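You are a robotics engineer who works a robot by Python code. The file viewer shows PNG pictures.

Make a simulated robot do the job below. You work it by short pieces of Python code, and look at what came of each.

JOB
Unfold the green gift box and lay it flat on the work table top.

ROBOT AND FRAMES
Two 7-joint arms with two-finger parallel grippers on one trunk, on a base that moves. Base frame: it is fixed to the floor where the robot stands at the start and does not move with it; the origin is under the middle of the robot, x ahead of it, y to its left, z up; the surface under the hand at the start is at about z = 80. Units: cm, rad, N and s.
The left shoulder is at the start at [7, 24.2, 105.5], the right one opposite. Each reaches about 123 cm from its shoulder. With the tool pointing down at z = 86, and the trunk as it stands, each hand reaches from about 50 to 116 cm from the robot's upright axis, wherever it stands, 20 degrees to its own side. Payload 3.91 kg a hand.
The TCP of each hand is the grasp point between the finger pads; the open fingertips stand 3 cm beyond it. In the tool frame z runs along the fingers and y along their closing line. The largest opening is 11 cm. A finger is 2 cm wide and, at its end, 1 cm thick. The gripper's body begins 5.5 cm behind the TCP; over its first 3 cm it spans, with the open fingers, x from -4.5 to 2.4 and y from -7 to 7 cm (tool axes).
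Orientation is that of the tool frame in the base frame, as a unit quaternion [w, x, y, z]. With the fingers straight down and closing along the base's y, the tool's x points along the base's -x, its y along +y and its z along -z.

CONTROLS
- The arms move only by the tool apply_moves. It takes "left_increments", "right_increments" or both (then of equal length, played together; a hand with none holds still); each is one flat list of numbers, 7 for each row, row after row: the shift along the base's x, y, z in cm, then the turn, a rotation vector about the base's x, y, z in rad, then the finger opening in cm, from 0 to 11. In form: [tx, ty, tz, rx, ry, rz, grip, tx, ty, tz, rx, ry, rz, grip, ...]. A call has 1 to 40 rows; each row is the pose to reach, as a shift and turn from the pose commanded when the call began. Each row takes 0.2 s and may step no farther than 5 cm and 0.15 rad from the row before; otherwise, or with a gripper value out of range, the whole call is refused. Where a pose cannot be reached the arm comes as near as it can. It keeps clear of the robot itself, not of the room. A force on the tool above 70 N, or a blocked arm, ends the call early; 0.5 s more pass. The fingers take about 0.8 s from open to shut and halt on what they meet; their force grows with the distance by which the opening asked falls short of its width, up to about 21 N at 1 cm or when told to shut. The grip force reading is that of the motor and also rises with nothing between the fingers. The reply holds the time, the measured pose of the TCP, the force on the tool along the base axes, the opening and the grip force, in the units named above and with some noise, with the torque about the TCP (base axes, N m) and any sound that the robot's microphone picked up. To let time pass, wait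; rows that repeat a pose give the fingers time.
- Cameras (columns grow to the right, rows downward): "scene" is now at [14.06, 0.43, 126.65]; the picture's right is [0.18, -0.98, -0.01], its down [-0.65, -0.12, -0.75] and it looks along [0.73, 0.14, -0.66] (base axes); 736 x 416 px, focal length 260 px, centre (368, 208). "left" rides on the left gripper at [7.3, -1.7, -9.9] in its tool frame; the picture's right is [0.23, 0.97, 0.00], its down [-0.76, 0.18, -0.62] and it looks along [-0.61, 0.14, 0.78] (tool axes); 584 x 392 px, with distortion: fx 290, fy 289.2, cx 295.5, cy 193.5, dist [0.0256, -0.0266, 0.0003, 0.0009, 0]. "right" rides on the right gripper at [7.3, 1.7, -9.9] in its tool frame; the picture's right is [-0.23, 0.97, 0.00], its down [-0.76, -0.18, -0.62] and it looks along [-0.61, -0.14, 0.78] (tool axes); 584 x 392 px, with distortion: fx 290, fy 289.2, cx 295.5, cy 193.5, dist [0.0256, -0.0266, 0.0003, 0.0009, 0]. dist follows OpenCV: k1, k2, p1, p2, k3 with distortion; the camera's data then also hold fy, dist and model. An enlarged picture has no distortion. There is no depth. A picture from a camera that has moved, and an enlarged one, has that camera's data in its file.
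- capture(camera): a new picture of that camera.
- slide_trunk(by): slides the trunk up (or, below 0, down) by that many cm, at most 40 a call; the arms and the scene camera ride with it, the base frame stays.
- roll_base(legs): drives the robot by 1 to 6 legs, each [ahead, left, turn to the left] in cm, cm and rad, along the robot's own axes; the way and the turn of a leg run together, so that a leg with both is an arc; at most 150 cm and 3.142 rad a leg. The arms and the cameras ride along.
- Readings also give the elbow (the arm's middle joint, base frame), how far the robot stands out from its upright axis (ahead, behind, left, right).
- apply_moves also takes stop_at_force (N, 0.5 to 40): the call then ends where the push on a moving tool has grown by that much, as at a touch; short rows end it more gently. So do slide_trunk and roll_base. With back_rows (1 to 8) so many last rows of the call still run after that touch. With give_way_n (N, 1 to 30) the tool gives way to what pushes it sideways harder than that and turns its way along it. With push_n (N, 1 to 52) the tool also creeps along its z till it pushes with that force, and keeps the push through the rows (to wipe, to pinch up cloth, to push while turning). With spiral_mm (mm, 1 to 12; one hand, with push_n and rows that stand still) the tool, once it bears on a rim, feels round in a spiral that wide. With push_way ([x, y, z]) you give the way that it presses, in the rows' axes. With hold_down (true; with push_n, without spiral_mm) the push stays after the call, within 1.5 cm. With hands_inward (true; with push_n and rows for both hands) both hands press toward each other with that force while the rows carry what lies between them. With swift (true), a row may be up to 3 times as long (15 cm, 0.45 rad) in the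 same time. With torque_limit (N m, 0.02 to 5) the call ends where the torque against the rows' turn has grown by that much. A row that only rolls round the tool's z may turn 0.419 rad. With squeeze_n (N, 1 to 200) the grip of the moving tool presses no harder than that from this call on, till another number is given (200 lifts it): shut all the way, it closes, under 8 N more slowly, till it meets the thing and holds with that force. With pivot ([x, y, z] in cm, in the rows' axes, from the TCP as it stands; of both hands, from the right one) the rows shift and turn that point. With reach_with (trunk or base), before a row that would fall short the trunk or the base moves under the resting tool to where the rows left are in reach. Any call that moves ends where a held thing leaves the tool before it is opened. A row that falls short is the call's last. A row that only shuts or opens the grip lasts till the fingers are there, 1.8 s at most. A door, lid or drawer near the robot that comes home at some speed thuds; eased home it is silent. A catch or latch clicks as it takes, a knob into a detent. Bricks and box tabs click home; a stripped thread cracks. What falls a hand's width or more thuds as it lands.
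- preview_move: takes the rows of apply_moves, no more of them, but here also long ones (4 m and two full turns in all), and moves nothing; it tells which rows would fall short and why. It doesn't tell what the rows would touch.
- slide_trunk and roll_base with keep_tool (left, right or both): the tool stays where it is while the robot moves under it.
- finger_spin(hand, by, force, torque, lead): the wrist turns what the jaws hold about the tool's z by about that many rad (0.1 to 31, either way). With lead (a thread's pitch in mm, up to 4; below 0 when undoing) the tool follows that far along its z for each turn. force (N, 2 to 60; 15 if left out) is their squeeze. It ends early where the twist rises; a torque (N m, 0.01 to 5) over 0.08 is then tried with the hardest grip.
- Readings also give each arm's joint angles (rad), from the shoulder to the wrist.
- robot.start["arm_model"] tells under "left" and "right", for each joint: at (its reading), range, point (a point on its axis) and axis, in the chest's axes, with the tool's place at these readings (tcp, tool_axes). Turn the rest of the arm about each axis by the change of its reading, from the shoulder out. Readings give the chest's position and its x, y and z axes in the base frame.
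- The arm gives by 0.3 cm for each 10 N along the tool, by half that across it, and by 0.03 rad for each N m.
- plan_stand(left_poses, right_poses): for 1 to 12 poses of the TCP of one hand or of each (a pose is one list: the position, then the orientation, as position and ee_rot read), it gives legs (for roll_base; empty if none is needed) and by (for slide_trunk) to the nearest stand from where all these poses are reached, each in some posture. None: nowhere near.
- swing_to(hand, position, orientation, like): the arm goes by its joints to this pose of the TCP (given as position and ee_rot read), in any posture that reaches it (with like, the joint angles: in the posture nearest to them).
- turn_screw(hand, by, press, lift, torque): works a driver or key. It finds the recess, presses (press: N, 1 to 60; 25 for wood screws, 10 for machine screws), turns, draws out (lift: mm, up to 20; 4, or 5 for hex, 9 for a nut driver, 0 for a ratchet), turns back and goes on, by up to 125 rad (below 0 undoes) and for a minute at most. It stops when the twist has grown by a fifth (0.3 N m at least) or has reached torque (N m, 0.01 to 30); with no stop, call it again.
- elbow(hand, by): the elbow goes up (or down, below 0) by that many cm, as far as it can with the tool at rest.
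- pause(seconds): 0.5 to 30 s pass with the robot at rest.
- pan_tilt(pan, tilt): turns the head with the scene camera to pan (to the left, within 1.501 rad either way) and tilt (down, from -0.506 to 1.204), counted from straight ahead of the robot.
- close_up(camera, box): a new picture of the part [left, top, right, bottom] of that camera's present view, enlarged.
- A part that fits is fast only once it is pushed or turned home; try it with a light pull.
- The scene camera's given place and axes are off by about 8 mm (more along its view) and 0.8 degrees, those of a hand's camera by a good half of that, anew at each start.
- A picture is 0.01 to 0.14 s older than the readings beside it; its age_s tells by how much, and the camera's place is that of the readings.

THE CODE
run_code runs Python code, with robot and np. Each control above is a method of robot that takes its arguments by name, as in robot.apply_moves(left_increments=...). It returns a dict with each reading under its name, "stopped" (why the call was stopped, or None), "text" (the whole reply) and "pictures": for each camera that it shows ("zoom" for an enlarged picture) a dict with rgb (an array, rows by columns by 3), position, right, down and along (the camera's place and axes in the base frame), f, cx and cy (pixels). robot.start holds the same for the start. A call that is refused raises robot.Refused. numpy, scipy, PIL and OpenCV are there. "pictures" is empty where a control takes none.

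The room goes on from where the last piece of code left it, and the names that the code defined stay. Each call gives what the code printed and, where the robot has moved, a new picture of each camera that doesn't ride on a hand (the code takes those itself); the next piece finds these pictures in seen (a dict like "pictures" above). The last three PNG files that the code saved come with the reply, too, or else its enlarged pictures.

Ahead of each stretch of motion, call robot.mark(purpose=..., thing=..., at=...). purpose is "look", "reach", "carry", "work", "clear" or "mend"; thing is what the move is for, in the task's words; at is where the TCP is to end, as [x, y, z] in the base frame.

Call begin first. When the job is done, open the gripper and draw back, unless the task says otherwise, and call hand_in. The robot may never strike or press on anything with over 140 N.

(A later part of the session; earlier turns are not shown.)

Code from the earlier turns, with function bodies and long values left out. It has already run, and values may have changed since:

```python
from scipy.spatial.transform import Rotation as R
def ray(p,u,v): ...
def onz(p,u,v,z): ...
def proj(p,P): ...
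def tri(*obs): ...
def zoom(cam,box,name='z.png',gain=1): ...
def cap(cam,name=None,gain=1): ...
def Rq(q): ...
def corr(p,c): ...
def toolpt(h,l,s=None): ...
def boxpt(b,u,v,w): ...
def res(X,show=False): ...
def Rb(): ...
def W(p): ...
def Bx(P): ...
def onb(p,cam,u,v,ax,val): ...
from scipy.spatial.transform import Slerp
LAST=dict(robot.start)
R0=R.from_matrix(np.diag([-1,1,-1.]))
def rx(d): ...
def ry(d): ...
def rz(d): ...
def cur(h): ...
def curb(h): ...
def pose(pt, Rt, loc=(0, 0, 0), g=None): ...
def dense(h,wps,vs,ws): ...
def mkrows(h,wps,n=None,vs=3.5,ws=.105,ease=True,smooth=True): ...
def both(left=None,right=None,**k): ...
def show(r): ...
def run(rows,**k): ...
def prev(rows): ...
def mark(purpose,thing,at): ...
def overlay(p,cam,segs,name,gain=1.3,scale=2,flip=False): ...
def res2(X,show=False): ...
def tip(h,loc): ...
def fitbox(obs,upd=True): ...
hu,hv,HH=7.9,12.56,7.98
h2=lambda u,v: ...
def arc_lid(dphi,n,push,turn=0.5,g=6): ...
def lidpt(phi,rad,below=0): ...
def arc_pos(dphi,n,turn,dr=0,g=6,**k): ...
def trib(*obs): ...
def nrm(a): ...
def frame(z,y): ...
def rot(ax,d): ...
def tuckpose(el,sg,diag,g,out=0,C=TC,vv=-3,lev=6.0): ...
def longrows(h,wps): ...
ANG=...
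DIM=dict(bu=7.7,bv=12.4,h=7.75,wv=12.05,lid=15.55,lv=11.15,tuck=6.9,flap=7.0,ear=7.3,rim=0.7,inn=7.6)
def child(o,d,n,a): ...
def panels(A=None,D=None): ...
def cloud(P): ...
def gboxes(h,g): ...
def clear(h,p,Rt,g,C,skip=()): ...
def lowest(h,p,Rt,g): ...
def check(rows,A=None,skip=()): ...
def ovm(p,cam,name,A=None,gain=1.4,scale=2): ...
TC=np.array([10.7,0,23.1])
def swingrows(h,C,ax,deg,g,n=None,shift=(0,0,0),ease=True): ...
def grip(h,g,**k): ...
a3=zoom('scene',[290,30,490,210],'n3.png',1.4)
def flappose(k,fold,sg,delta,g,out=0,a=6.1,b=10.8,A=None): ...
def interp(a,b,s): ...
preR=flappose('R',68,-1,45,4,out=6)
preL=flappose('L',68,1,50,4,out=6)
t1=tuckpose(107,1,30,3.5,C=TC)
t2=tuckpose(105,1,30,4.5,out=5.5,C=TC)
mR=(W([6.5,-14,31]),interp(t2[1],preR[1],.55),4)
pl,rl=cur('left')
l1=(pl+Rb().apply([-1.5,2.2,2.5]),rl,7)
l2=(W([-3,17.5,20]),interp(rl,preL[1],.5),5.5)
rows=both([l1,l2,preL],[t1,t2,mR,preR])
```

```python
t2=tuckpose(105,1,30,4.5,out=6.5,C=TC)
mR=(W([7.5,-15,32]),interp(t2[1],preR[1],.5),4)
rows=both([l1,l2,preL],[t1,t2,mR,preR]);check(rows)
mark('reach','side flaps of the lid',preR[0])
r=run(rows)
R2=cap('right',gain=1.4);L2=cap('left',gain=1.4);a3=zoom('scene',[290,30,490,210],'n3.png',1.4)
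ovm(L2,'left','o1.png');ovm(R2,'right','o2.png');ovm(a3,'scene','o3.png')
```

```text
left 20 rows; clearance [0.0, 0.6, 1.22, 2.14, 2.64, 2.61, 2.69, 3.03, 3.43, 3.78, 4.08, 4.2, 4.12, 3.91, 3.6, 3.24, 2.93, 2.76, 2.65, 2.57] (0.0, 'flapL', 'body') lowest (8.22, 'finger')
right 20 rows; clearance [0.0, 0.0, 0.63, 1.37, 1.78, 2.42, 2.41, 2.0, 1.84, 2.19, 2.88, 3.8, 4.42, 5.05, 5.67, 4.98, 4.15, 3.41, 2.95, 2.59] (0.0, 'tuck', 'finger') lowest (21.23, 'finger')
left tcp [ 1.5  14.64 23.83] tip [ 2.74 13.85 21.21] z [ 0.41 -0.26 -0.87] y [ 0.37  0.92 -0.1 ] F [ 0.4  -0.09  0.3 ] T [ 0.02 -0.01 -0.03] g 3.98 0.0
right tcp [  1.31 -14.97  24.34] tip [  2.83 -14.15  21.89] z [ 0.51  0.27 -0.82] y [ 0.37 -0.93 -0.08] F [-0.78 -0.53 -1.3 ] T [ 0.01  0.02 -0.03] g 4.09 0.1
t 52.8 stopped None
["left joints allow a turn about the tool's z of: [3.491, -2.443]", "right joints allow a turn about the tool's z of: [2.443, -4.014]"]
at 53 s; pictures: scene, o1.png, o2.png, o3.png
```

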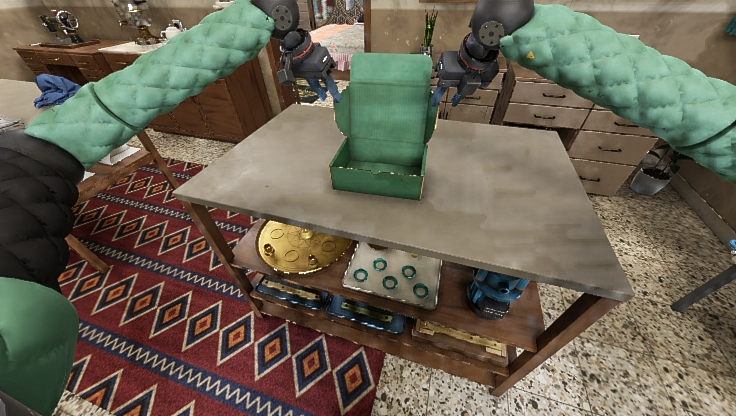

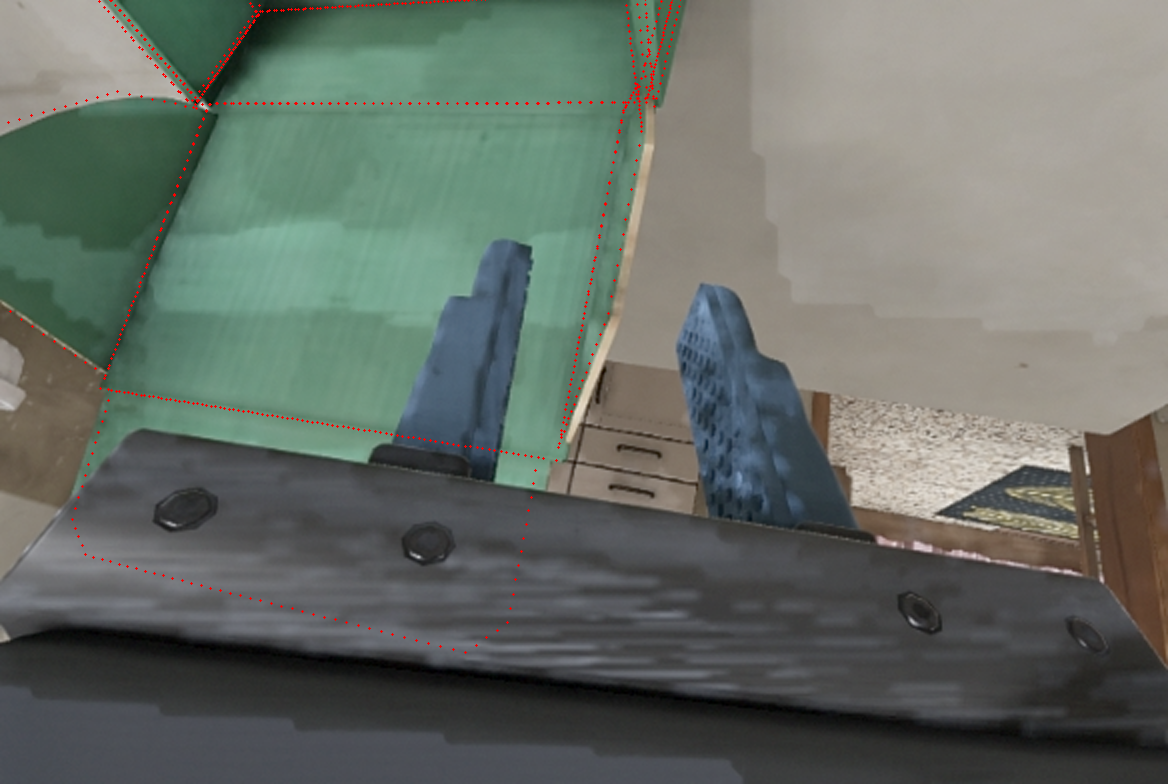

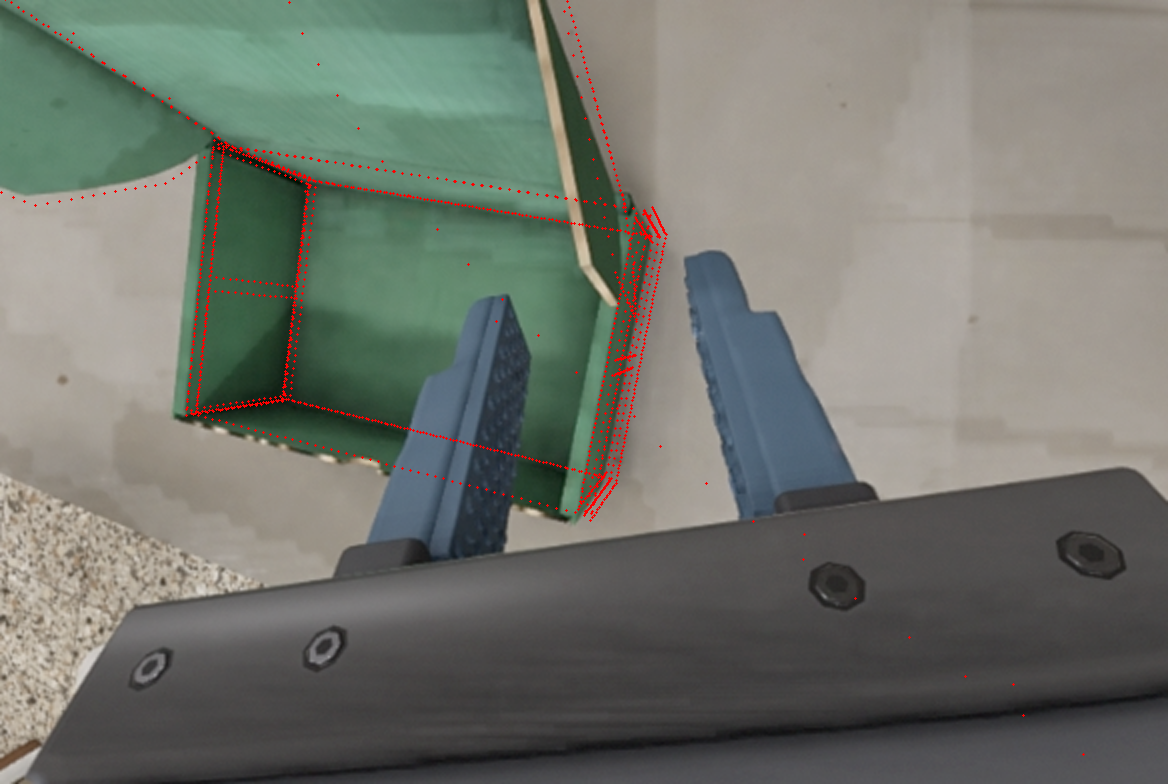

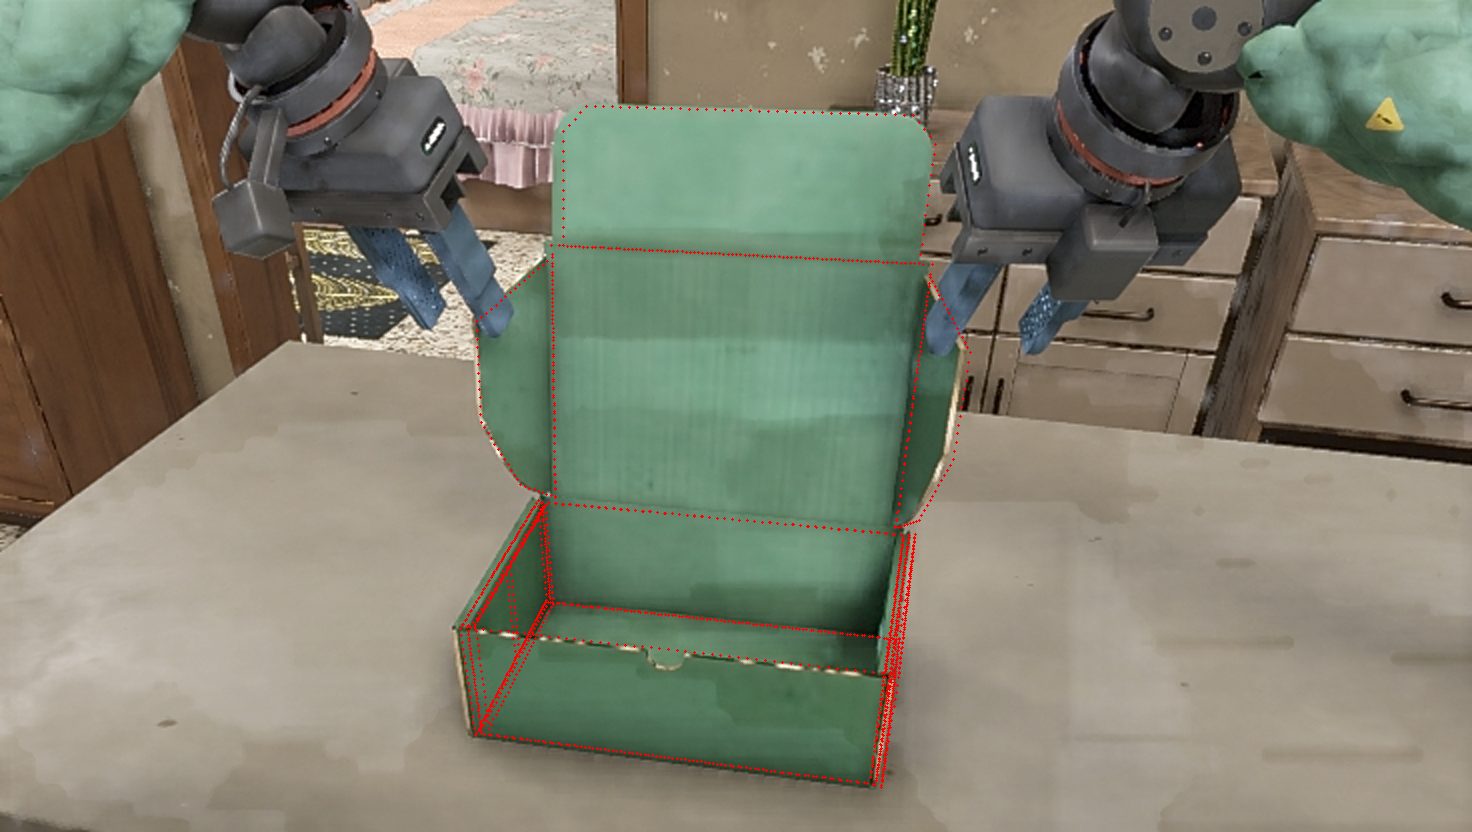

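```python
fitbox([(a3,'scene',(-hu,hv,HH),h2(453,627)),(a3,'scene',(-hu,-hv,HH),h2(892,676)),(a3,'scene',(-hu,-hv,0),h2(877,790)),(a3,'scene',(-hu,hv,0),h2(469,739)),(a3,'scene',(hu,-hv,HH),h2(909,532)),(R2,'right',(-hu,hv,HH),h2(173,419)),(R2,'right',(-hu,-hv,HH),h2(576,523))])
d1=zoom('right',[80,65,200,220],'n1.png',2.0);d2=zoom('right',[130,100,180,160],'n2.png',2.2)
print(trib((a3,'scene',*h2(600,103)),(a3,'scene',*h2(600,103.01))) if 0 else '')
print(onb(a3,'scene',*h2(553,135),1,10.45),onb(a3,'scene',*h2(930,148),1,-10.45))
```

```text
box [77.02 10.59] -0.0343 res [-1.64  0.27 -0.49  0.32 -0.87  0.08 -1.53 -0.25 -0.39  0.41  0.11 -0.62
  2.03  0.23]

[12.41 10.45 28.67] [ 44.03 -10.45  21.38]
at 53 s; pictures: n1.png, n2.png
```

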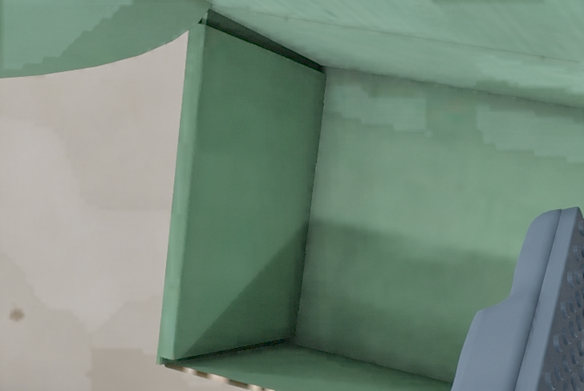

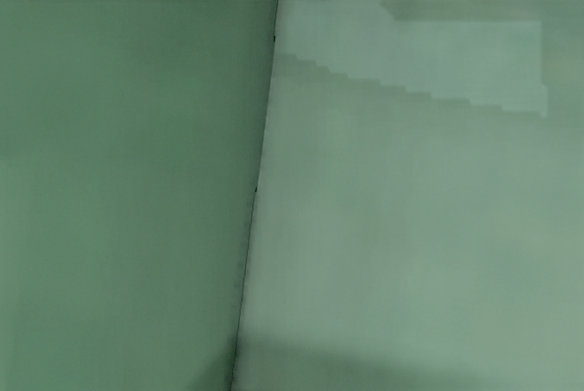

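```python
gR=flappose('R',68,-1,45,3);gL=flappose('L',68,1,50,3)
rows=both([gL],[gR],vs=2.0);check(rows)
mark('reach','side flaps of the lid',gR[0])
r=run(rows)
r=grip(['left','right'],0,squeeze_n=8)
P=panels()
rows={'left':swingrows('left',P['flapL']['o'],-P['flapL']['e'],88,0,n=17),'right':swingrows('right',P['flapR']['o'],P['flapR']['e'],88,0,n=17)}
print(Bx(cur('left')[0]+rows['left'][-1,:3]),Bx(flappose('L',-20,1,50,0)[0]),Bx(cur('right')[0]+rows['right'][-1,:3]),Bx(flappose('R',-20,-1,45,0)[0]))
assert np.linalg.norm(cur('left')[0]+rows['left'][-1,:3]-flappose('L',-20,1,50,0)[0])<1 and np.linalg.norm(cur('right')[0]+rows['right'][-1,:3]-flappose('R',-20,-1,45,0)[0])<1
assert LAST['left_gripper_width']>.15 and LAST['right_gripper_width']>.15
mark('work','swing the side flaps of the lid out flat',cur('right')[0]+rows['right'][-1,:3])
r=run(rows)
a3=zoom('scene',[270,30,510,220],'n3.png',1.4);ovm(a3,'scene','o3.png',A=dict(flapL=-20,flapR=-20))
```

```text
left 5 rows; clearance [1.31, 1.36, 1.41, 1.46, 1.5] (1.31, 'flapL', 'finger') lowest (16.29, 'finger')
right 5 rows; clearance [1.47, 1.41, 1.44, 1.47, 1.5] (1.41, 'flapR', 'finger') lowest (16.35, 'finger')
left tcp [ 4.18 13.5  19.65] tip [ 5.5  12.79 17.05] z [ 0.44 -0.24 -0.86] y [ 0.37  0.93 -0.07] F [-0.08 -0.5  -0.3 ] T [0.04 0.02 0.02] g 3.09 0.0
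right tcp [  4.19 -13.58  19.62] tip [  5.72 -12.78  17.17] z [ 0.51  0.27 -0.82] y [ 0.37 -0.93 -0.07] F [-0.3  -0.01 -0.2 ] T [ 0.02 -0.03 -0.01] g 3.02 0.1
t 54.9 stopped None
["left joints allow a turn about the tool's z of: [3.491, -2.443]", "right joints allow a turn about the tool's z of: [2.618, -4.014]"]
left tcp [ 4.09 13.69 19.54] tip [ 5.43 12.98 16.95] z [ 0.45 -0.24 -0.86] y [ 0.37  0.93 -0.06] F [-0.65  1.58  0.8 ] T [ 0.27 -0.04  0.03] g 0.25 8.0
right tcp [  4.15 -13.55  19.62] tip [  5.69 -12.79  17.15] z [ 0.51  0.25 -0.82] y [ 0.36 -0.93 -0.06] F [ 0.96 -1.87  0.  ] T [-0.27 -0.01 -0.01] g 0.28 8.9
t 57.3 stopped None
["left joints allow a turn about the tool's z of: [3.491, -2.443]", "right joints allow a turn about the tool's z of: [2.618, -4.014]"]
[12.05 17.   17.99] [11.81 16.88 18.08] [ 11.93 -16.95  18.11] [ 11.81 -16.88  18.08]
left tcp [12.26 17.21 18.1 ] tip [11.16 15.39 15.99] z [-0.37 -0.61 -0.7 ] y [ 0.92 -0.34 -0.18] F [1.14 7.74 0.8 ] T [-0.1  -0.06 -0.11] g 0.26 7.3
right tcp [ 12.15 -17.09  18.24] tip [ 11.03 -15.09  16.3 ] z [-0.37  0.67 -0.65] y [ 0.92  0.34 -0.18] F [-0.47 -6.72 -0.1 ] T [-0.14  0.03  0.15] g 0.29 7.6
t 61.2 stopped None
["left joints allow a turn about the tool's z of: [1.745, -4.538]", "right joints allow a turn about the tool's z of: [4.712, -2.094]"]
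at 61 s; pictures: scene, n3.png, o3.png
```

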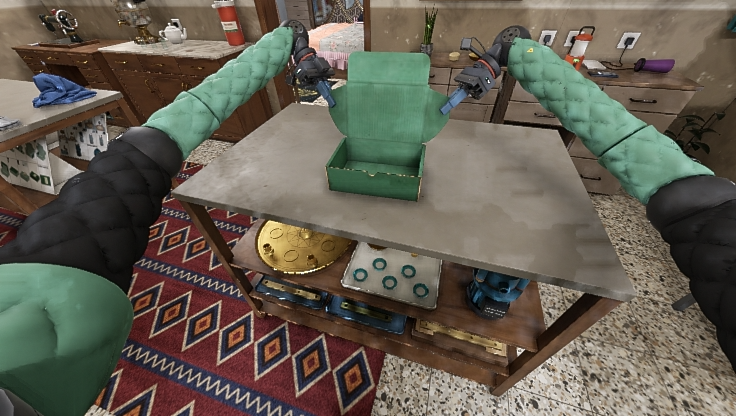

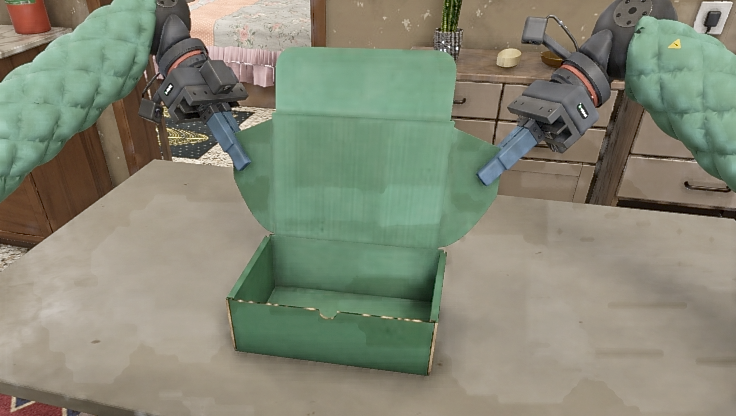

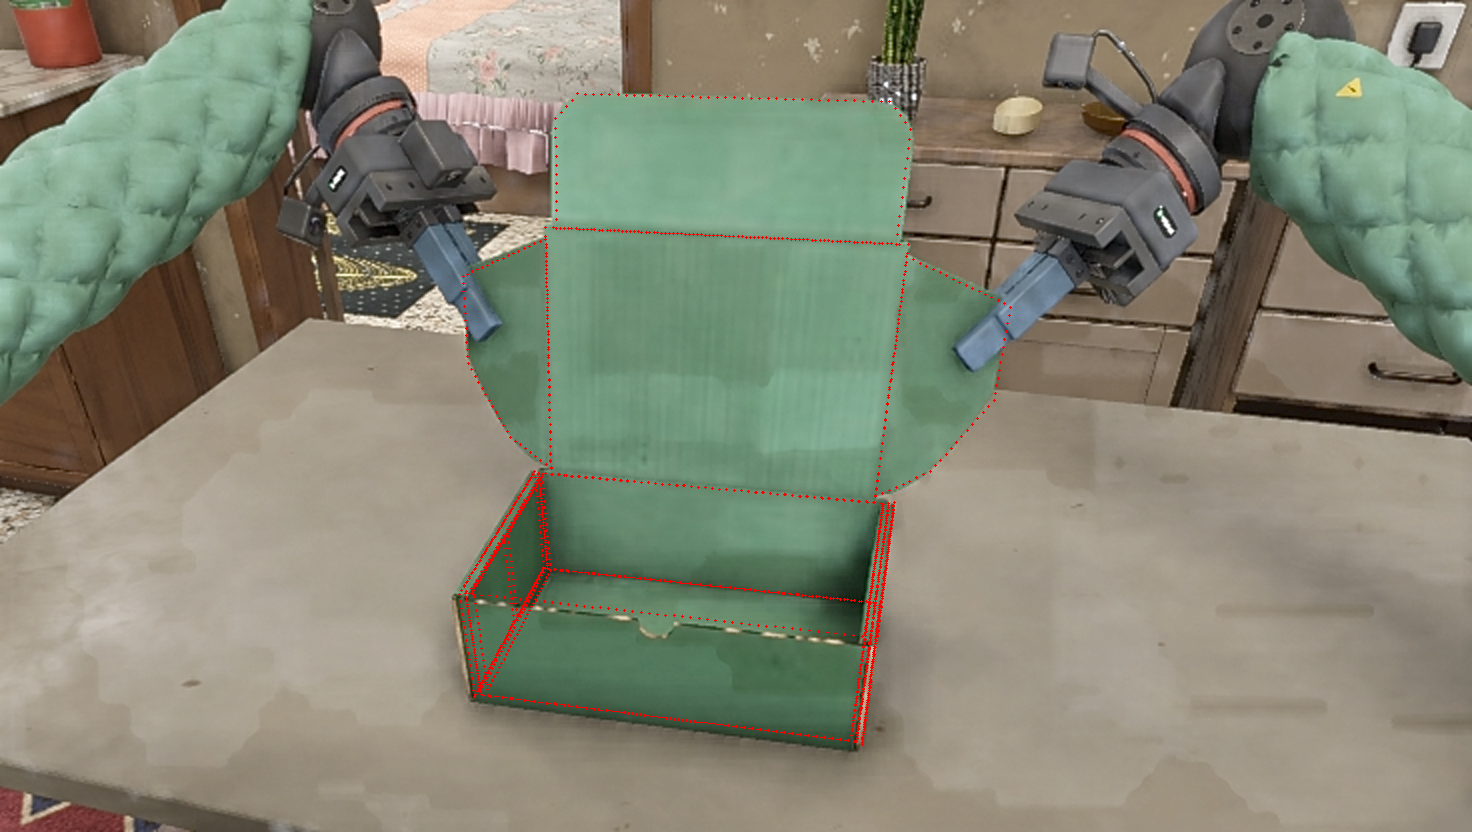

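```python
fitbox([(a3,'scene',(-hu,hv,HH),h2(452,597)),(a3,'scene',(-hu,-hv,HH),h2(875,646)),(a3,'scene',(-hu,-hv,0),h2(859,752)),(a3,'scene',(-hu,hv,0),h2(470,702)),(a3,'scene',(hu,-hv,HH),h2(894,501)),(a3,'scene',(hu,hv,HH),h2(534,469))])
ANG.update(flapL=0,flapR=0)
RL2=rx(-22)*rz(-90)*R0
fl1=flappose('L',-5,1,50,3.5);fl2=flappose('L',-2,1,50,4.5,out=6)
fr1=flappose('R',-5,-1,45,3.5);fr2=flappose('R',-2,-1,45,4.5,out=6)
lA=pose((0,15,22),interp(Rb().inv()*fl2[1],RL2,.7),(0,0,3),5)
lB=pose((-.5,2,13),RL2,(0,0,3),5);lC=pose((-.3,-2,2.2),RL2,(0,0,3),5)
rA=(W([3,-18,22]),interp(fr2[1],Rb()*R0,.55),4);rB=pose((0,-12.1,10),R0,(0,0,3),3.5)
rows=both([fl1,fl2,lA,lB,lC],[fr1,fr2,rA,rB]);check(rows);_=prev(rows)
```

```text
box [76.59 10.68] -0.0441 res [-0.08 -0.5   0.22 -0.5   0.39 -0.05 -0.36 -0.59  0.47  1.03 -0.75  0.6 ]
left 26 rows; clearance [0.0, 0.0, 0.0, 0.61, 1.17, 1.48, 1.87, 2.71, 1.95, 1.3, 3.54, 5.88, 6.63, 5.8, 5.24, 4.84, 4.27, 3.95, 3.67, 3.36, 3.02, 2.65, 2.28, 1.92, 1.57, 1.23] (0.0, 'flapL', 'finger') lowest (1.83, 'finger')
right 26 rows; clearance [0.0, 0.0, 0.41, 1.16, 1.6, 2.55, 2.73, 2.16, 1.36, 0.57, 0.01, 0.73, 1.79, 2.41, 3.29, 4.06, 4.46, 3.81, 2.94, 2.21, 2.52, 3.15, 3.72, 4.21, 3.23, 2.51] (0.0, 'flapR', 'finger') lowest (10.0, 'finger')
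every row is in reach
at 61 s; pictures: scene
```

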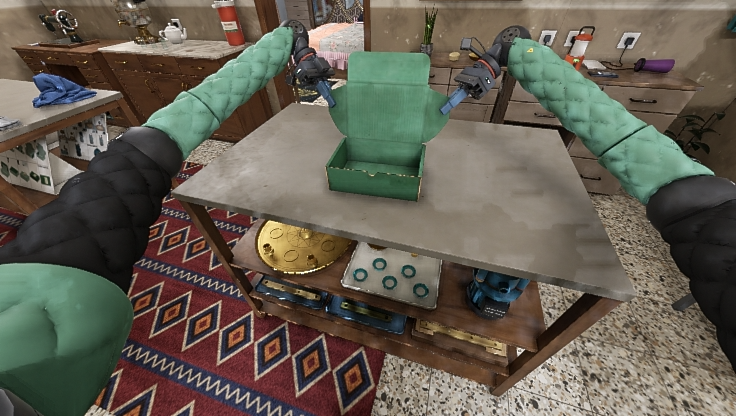

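```python
fl2=flappose('L',-3,1,50,4.5,out=7);fr2=flappose('R',-3,-1,45,4.5,out=7)
lA0=(W([5,21,24]),interp(fl2[1],Rb()*RL2,.4),5)
lA=pose((-.5,12,19),RL2,(0,0,3),5)
rA=(W([4.5,-21.5,23.5]),interp(fr2[1],Rb()*R0,.35),4)
rows=both([fl1,fl2,lA0,lA,lB,lC],[fr1,fr2,rA,rB]);check(rows)
assert len(rows['left'])<=40
mark('reach','doubled right side wall and the floor of the green gift box',rB[0])
r=run(rows)
R2=cap('right',gain=1.5);L2=cap('left',gain=1.5);a3=zoom('scene',[270,30,510,220],'n3.png',1.4)
ovm(R2,'right','o2.png',gain=1.6);ovm(a3,'scene','o3.png')
```

```text
left 26 rows; clearance [0.0, 0.0, 0.0, 0.66, 1.18, 1.42, 1.85, 3.22, 2.82, 1.98, 2.91, 4.18, 5.35, 5.57, 5.3, 4.91, 4.35, 4.02, 3.72, 3.41, 3.06, 2.69, 2.32, 1.95, 1.58, 1.23] (0.0, 'flapL', 'finger') lowest (1.83, 'finger')
right 26 rows; clearance [0.0, 0.0, 0.43, 1.16, 1.48, 2.74, 3.38, 2.91, 2.2, 1.78, 2.15, 2.98, 3.66, 4.18, 4.43, 4.71, 5.12, 4.63, 3.62, 2.83, 2.79, 3.33, 3.87, 4.08, 3.13, 2.51] (0.0, 'flapR', 'finger') lowest (10.0, 'finger')
left tcp [-0.49 -1.22  4.91] tip [-0.49 -2.33  2.12] z [-0.   -0.37 -0.93] y [ 1.  0. -0.] F [-0.8  -0.04 -0.4 ] T [ 0.02 -0.01 -0.01] g 4.99 0.1
right tcp [ -0.18 -11.88  12.9 ] tip [ -0.17 -11.86   9.9 ] z [ 0.    0.01 -1.  ] y [-0.    1.    0.01] F [-0.76 -1.03 -0.5 ] T [-0.03 -0.02 -0.04] g 3.56 0.1
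t 67.5 stopped None
["left joints allow a turn about the tool's z of: [2.443, -3.491]", "right joints allow a turn about the tool's z of: [4.887, -1.047]"]
at 68 s; pictures: scene, n3.png, o2.png, o3.png
```

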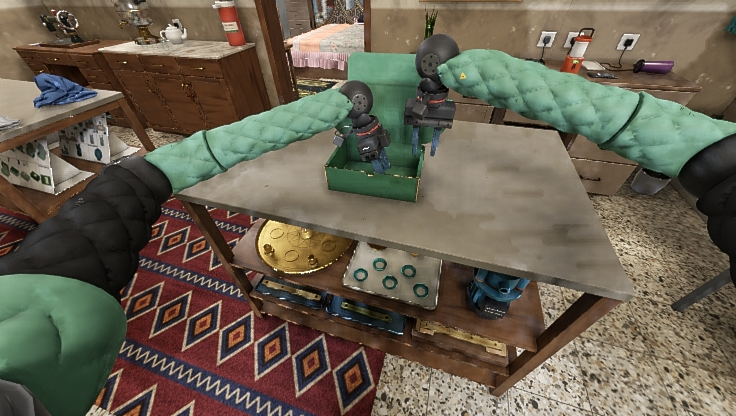

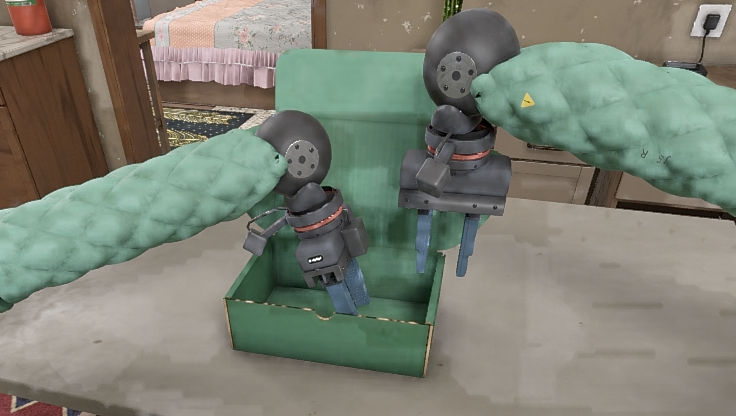

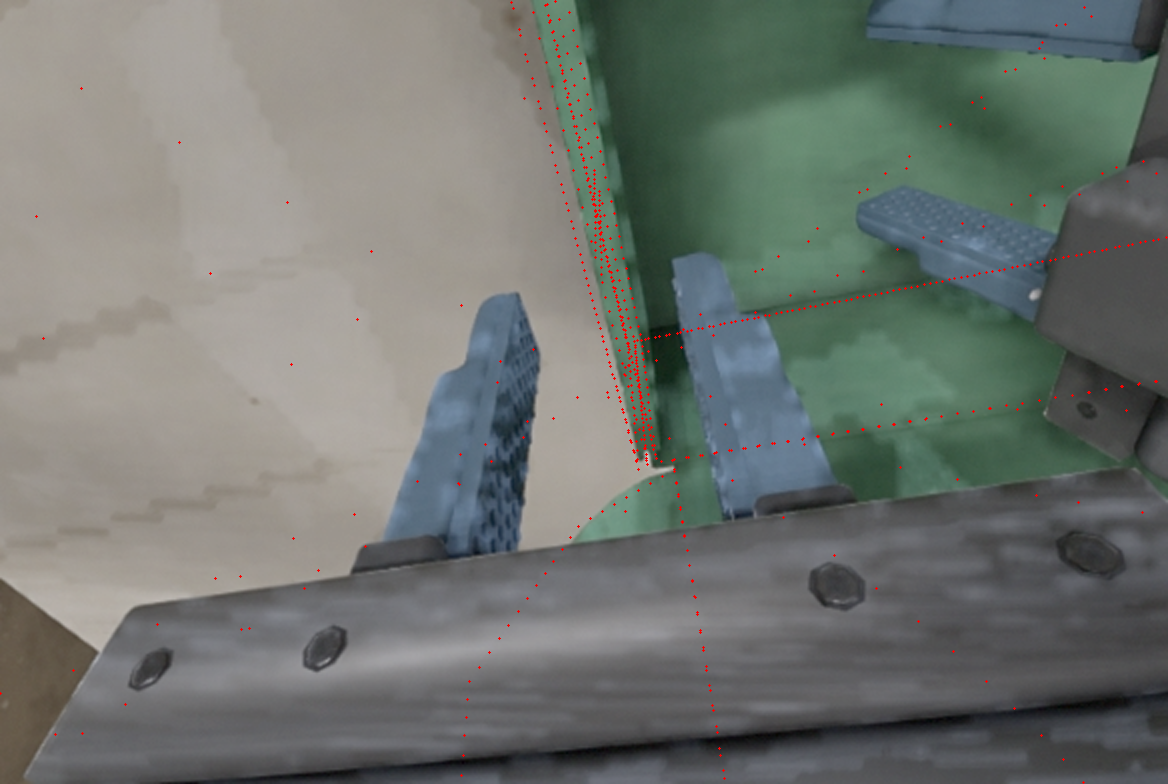

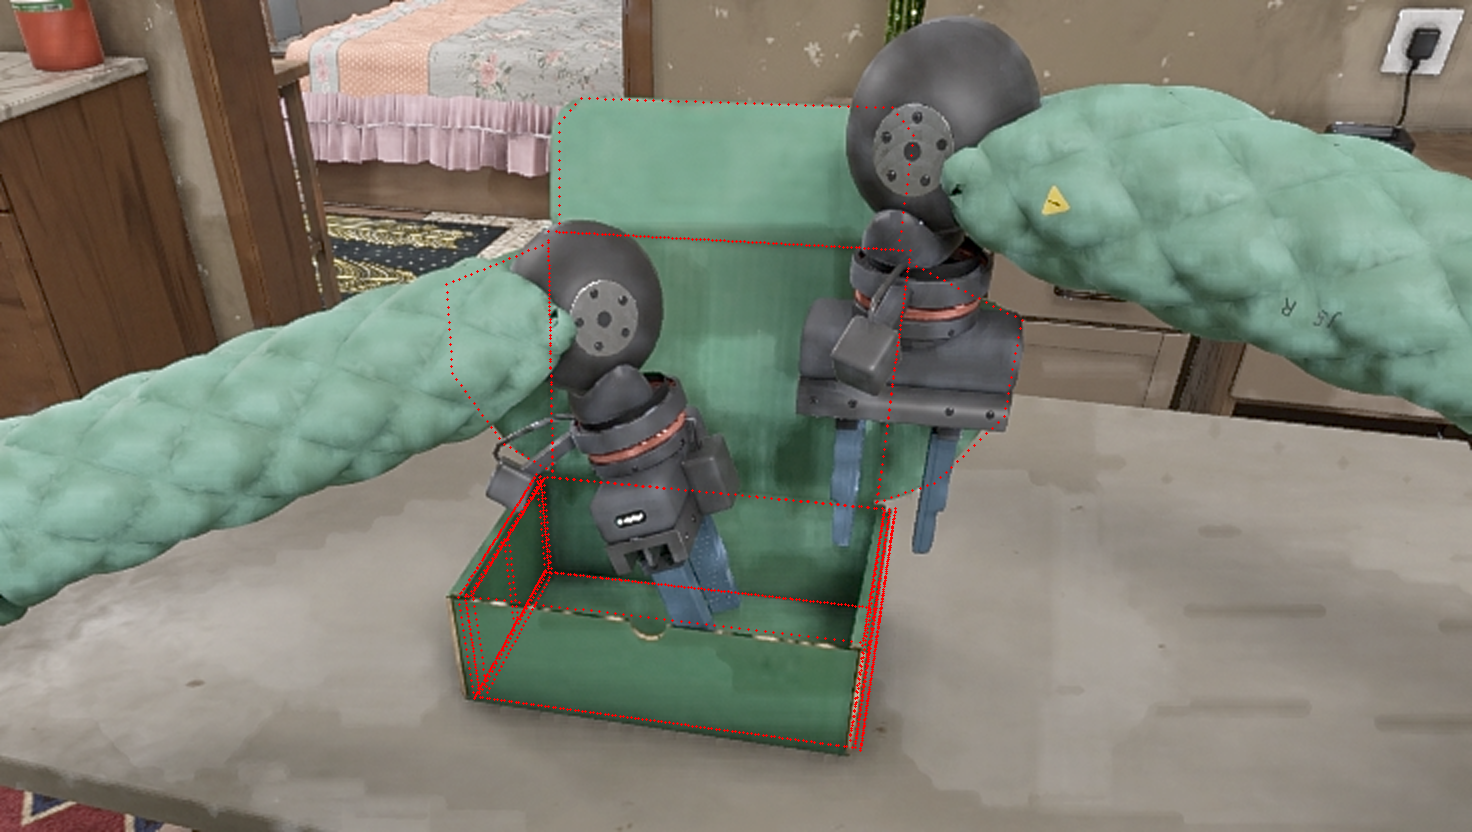

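```python
fitbox([(a3,'scene',(-hu,hv,HH),h2(447,597)),(a3,'scene',(-hu,-hv,HH),h2(866,649)),(a3,'scene',(-hu,-hv,0),h2(850,755)),(a3,'scene',(-hu,hv,0),h2(465,700)),(a3,'scene',(hu,-hv,HH),h2(887,509))])
for uv in ((531,0),(577,0),(578,200),(615,200),(640,455),(660,440)): print(onb(R2,'right',*h2(*uv),2,7.95))
RL2=rx(-20)*rz(-90)*R0
w=[pose((-.2,-2.6,0.4),RL2,(0,0,3),5)]
check({'left':mkrows('left',w,vs=.6,ease=False)},skip=('base',))
```

```text
box [76.31 11.24] -0.0508 res [-0.53 -0.22  0.16 -0.42  0.46 -0.03 -0.77  0.1   0.64  0.03]
[ -6.09 -12.57   7.95]
[ -5.88 -11.65   7.95]
[ -1.81 -12.63   7.95]
[ -1.6  -11.73   7.95]
[  7.53 -12.7    7.95]
[  6.96 -11.9    7.95]
left 3 rows; clearance [0.9, 0.55, 0.5] (0.5, 'front', 'body') lowest (0.06, 'finger')
at 68 s; pictures: none, as the robot has not moved
```

```python
wl=[pose((-.1,-2.6,0.75),RL2,(0,0,3),5)];wr=[pose((0,-12.15,5.0),R0,(0,0,3),2.6)]
mark('reach','doubled right side wall and the floor of the green gift box',wr[0][0])
r=run(both(wl,wr,vs=1.6))
mark('work','hold the floor of the green gift box down',cur('left')[0])
r=run({'left':np.tile([0,0,0,0,0,0,5],(5,1))},push_n=20,push_way=[0,0,-1],hold_down=True)
r=grip('right',0,squeeze_n=12)
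R2=cap('right',gain=1.6);L2=cap('left',gain=1.6);e1=zoom('right',[240,0,380,200],'n1.png',1.6)
```

```text
left tcp [-0.02 -1.49  3.57] tip [-0.01 -2.51  0.75] z [ 0.   -0.34 -0.94] y [ 1.  0. -0.] F [-0.29 -0.21  0.  ] T [-0.03 -0.   -0.02] g 4.99 0.1
right tcp [ -0.09 -12.16   8.01] tip [ -0.08 -12.16   5.01] z [ 0.  0. -1.] y [0. 1. 0.] F [-0.44  0.78 -0.7 ] T [ 0.03 -0.01  0.02] g 2.69 0.1
t 69.3 stopped None
["left joints allow a turn about the tool's z of: [2.269, -3.491]", "right joints allow a turn about the tool's z of: [4.887, -1.047]"]
left tcp [-0.19 -1.51  3.41] tip [-0.18 -2.54  0.59] z [ 0.   -0.34 -0.94] y [1. 0. 0.] F [ 0.27 -1.39 20.3 ] T [-0.07  0.16  0.02] g 4.99 0.1
right tcp [ -0.16 -12.1    8.21] tip [ -0.15 -12.09   5.21] z [ 0.  0. -1.] y [0. 1. 0.] F [ 0.57  0.53 -0.3 ] T [ 0.01 -0.02  0.02] g 2.62 0.1
t 70.5 stopped None
["left joints allow a turn about the tool's z of: [2.269, -3.491]"]
left tcp [-0.19 -1.51  3.41] tip [-0.18 -2.54  0.59] z [ 0.   -0.34 -0.94] y [1. 0. 0.] F [ 2.64 -2.77 18.5 ] T [-0.06  0.17 -0.06] g 4.99 0.5
right tcp [ -0.14 -12.07   8.21] tip [ -0.14 -12.06   5.21] z [-0.  0. -1.] y [0. 1. 0.] F [-5.75  0.81  2.1 ] T [ 0.05  0.02 -0.11] g 0.93 12.1
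t 72.2 stopped None
["right joints allow a turn about the tool's z of: [4.887, -1.047]"]
at 72 s; pictures: scene, right.png, left.png, n1.png
```

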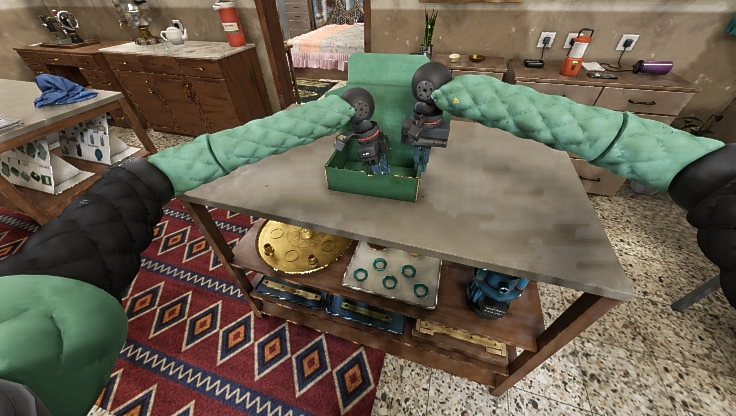

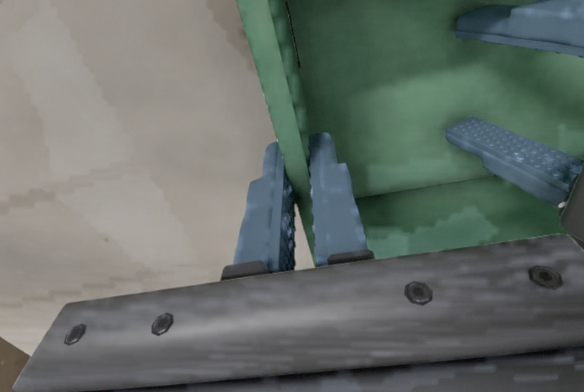

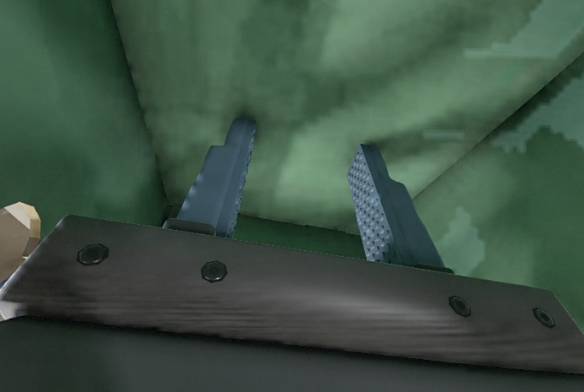

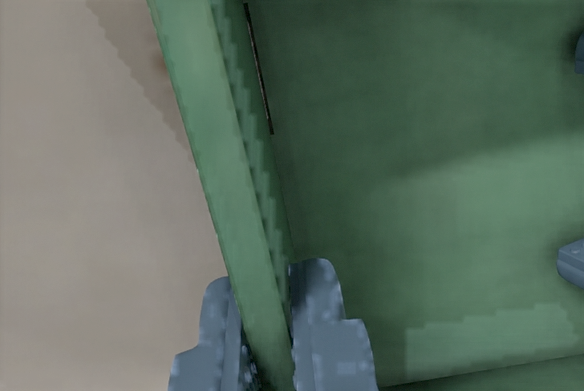

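```python
mark('work','draw the right inner wall up out of its slots',cur('right')[0]+[0,0,1])
r=run({'right':np.array([[0,0,z,0,0,0,0] for z in (.2,.4,.6,.8,1.0,1.0,1.0)])},stop_at_force=28)
R2=cap('right',gain=1.6);e1=zoom('right',[240,0,380,200],'n1.png',1.6);e2=zoom('left',[150,180,450,290],'n2.png',2)
```

```text
left tcp [-0.04 -1.42  3.45] tip [-0.03 -2.46  0.63] z [ 0.   -0.35 -0.94] y [1.   0.01 0.  ] F [ 2.59 -1.67 21.3 ] T [-0.08  0.13  0.19] g 4.99 0.2
right tcp [ -0.11 -11.97   8.36] tip [ -0.12 -11.98   5.36] z [-0. -0. -1.] y [ 0.  1. -0.] F [ -2.35   2.88 -13.  ] T [-0.01  0.03 -0.02] g 0.93 12.8
t 73.8 stopped None
["right joints allow a turn about the tool's z of: [4.887, -1.047]"]
at 74 s; pictures: scene, right.png, n1.png, n2.png
```

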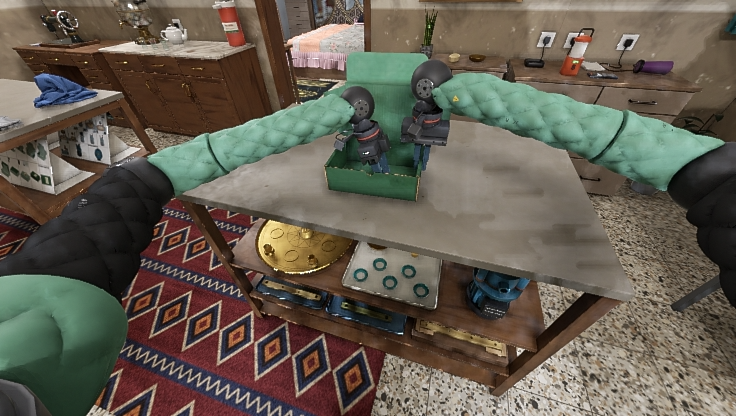

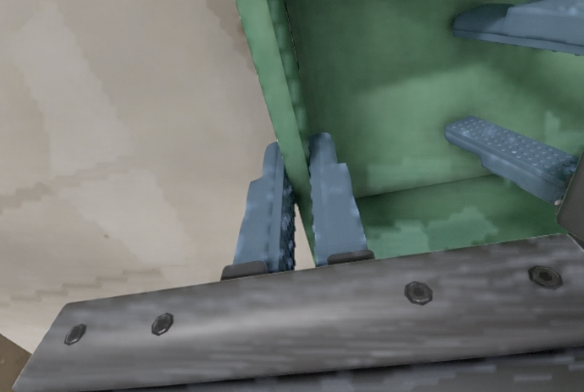

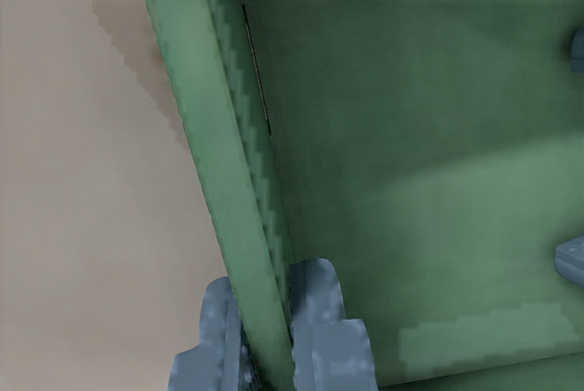

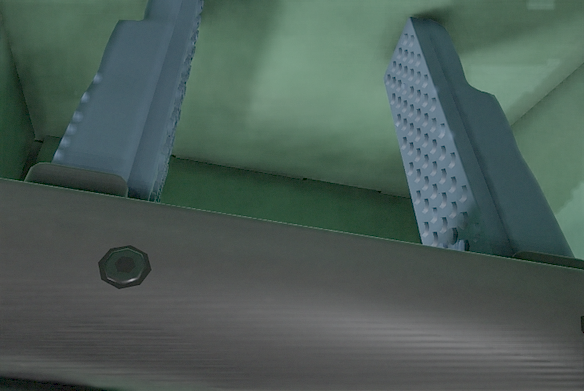

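```python
r=run({'left':np.tile([0,0,0,0,0,0,5],(4,1))},push_n=44,push_way=[0,0,-1],hold_down=True)
r=run({'right':np.array([[0,0,z,0,0,0,0] for z in (.15,.3,.45,.6,.7,.7,.7)])},stop_at_force=20)
R2=cap('right',gain=1.6);e1=zoom('right',[240,0,380,200],'n1.png',1.6);e2=zoom('left',[150,180,450,290],'n2.png',2)
```

```text
left tcp [-0.01 -1.61  3.45] tip [ 0.01 -2.66  0.64] z [ 0.01 -0.35 -0.94] y [1.   0.01 0.  ] F [ 1.91 -2.21 44.1 ] T [-0.15  0.35  0.23] g 4.99 0.1
right tcp [ -0.03 -11.98   8.36] tip [ -0.03 -11.99   5.36] z [ 0. -0. -1.] y [ 0.01  1.   -0.  ] F [  0.52  -0.37 -17.2 ] T [ 0.04 -0.02 -0.03] g 0.93 12.3
t 74.8 stopped None
["left joints allow a turn about the tool's z of: [2.269, -3.491]"]
left tcp [-0.01 -1.61  3.45] tip [ 0.01 -2.66  0.64] z [ 0.01 -0.35 -0.94] y [1.   0.01 0.  ] F [ 2.58 -3.47 42.9 ] T [-0.14  0.34  0.16] g 4.99 0.2
right tcp [ -0.02 -12.09   9.3 ] tip [ -0.02 -12.1    6.3 ] z [ 0. -0. -1.] y [ 0.  1. -0.] F [ -0.38   1.58 -17.3 ] T [ 0.03 -0.01 -0.01] g 0.92 11.8
t 76.4 stopped None
["right joints allow a turn about the tool's z of: [4.887, -1.047]"]
at 76 s; pictures: scene, right.png, n1.png, n2.png
```

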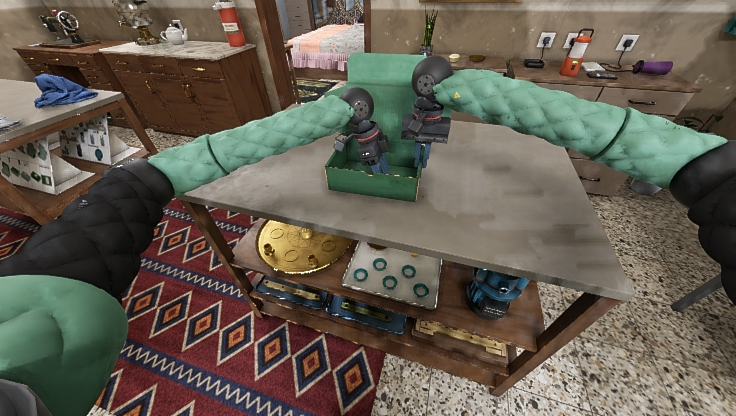

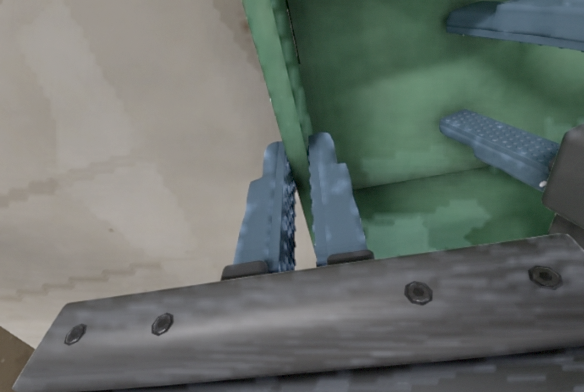

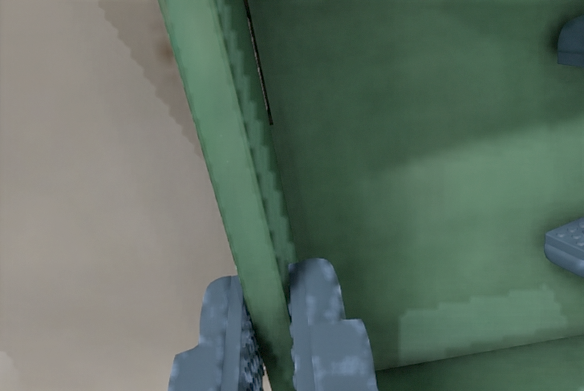

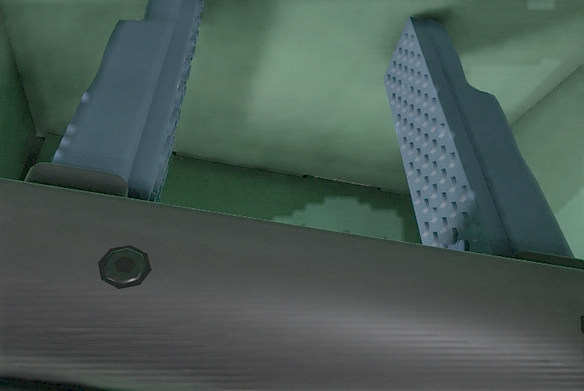

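```python
e2=zoom('left',[280,205,370,245],'n2.png',2.4)
e1=zoom('right',[265,0,335,80],'n1.png',2.2)
e3=zoom('scene',[400,150,440,205],'n3.png',1.6)
```

```text
at 76 s; pictures: n2.png, n1.png, n3.png
```

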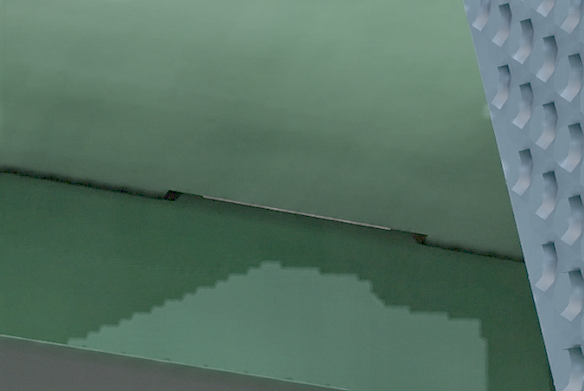

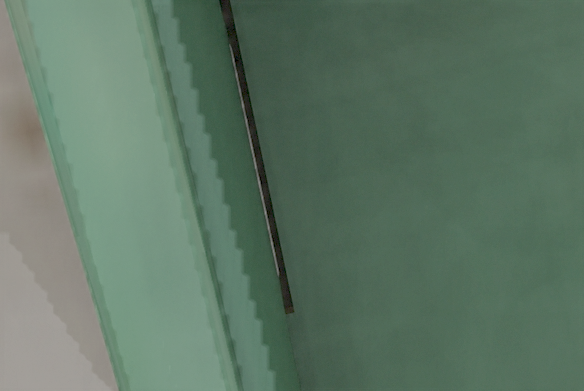

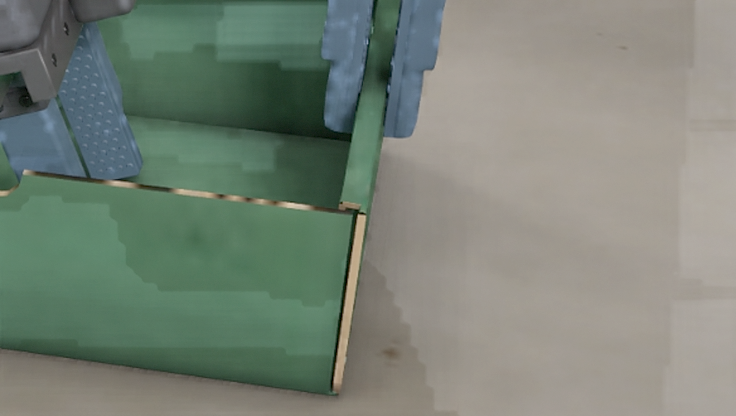

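```python
r=run({'left':np.tile([0,0,0,0,0,0,5],(2,1))},push_n=50,push_way=[0,0,-1],hold_down=True)
mark('work','draw the right inner wall up out of its slots',cur('right')[0]+[0,0,1.1])
r=run({'right':np.array([[0,0,z,0,0,0,0] for z in (0,.2,.4,.6,.8,1.0,1.2,1.35,1.45,1.45)])},squeeze_n=20)
e2=zoom('left',[280,205,370,245],'n2.png',2.4)
e1=zoom('right',[240,0,380,200],'n1.png',1.8)
e3=zoom('scene',[400,150,440,205],'n3.png',1.6)
```

```text
left tcp [-0.01 -1.61  3.45] tip [ 0.01 -2.66  0.64] z [ 0.01 -0.35 -0.94] y [1.   0.01 0.01] F [ 2.94 -2.75 49.4 ] T [-0.16  0.42  0.15] g 4.99 0.5
right tcp [ -0.02 -12.09   9.34] tip [ -0.01 -12.09   6.34] z [ 0.  0. -1.] y [0. 1. 0.] F [  0.42   3.53 -16.6 ] T [0.07 0.01 0.  ] g 0.91 12.4
t 77.0 stopped None
["left joints allow a turn about the tool's z of: [2.269, -3.491]"]
left tcp [ 0.2  -1.45  3.44] tip [ 0.21 -2.5   0.63] z [ 0.   -0.35 -0.94] y [1.   0.01 0.  ] F [0.36 0.72 4.4 ] T [ 0.04  0.   -0.05] g 4.99 0.1
right tcp [  0.08 -12.02   9.86] tip [  0.08 -12.01   6.86] z [ 0.  0. -1.] y [0. 1. 0.] F [ 0.8   0.04 -2.1 ] T [0.09 0.   0.  ] g 0.88 20.7
t 79.0 stopped stopped in row 8 (left hand): the force on the tool passed its limit at 87 N (the readings are from after the stop); the commanded pose is now the measured one
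["right joints allow a turn about the tool's z of: [4.887, -1.047]", 'stops so far: 1, the hardest at 87 N', 'stopped in row 8 (left hand): the force on the tool passed its limit at 87 N (the readings are from after the stop); the commanded pose is now the measured one']
at 79 s; hardest force stop 87 N; pictures: scene, n2.png, n1.png, n3.png
```

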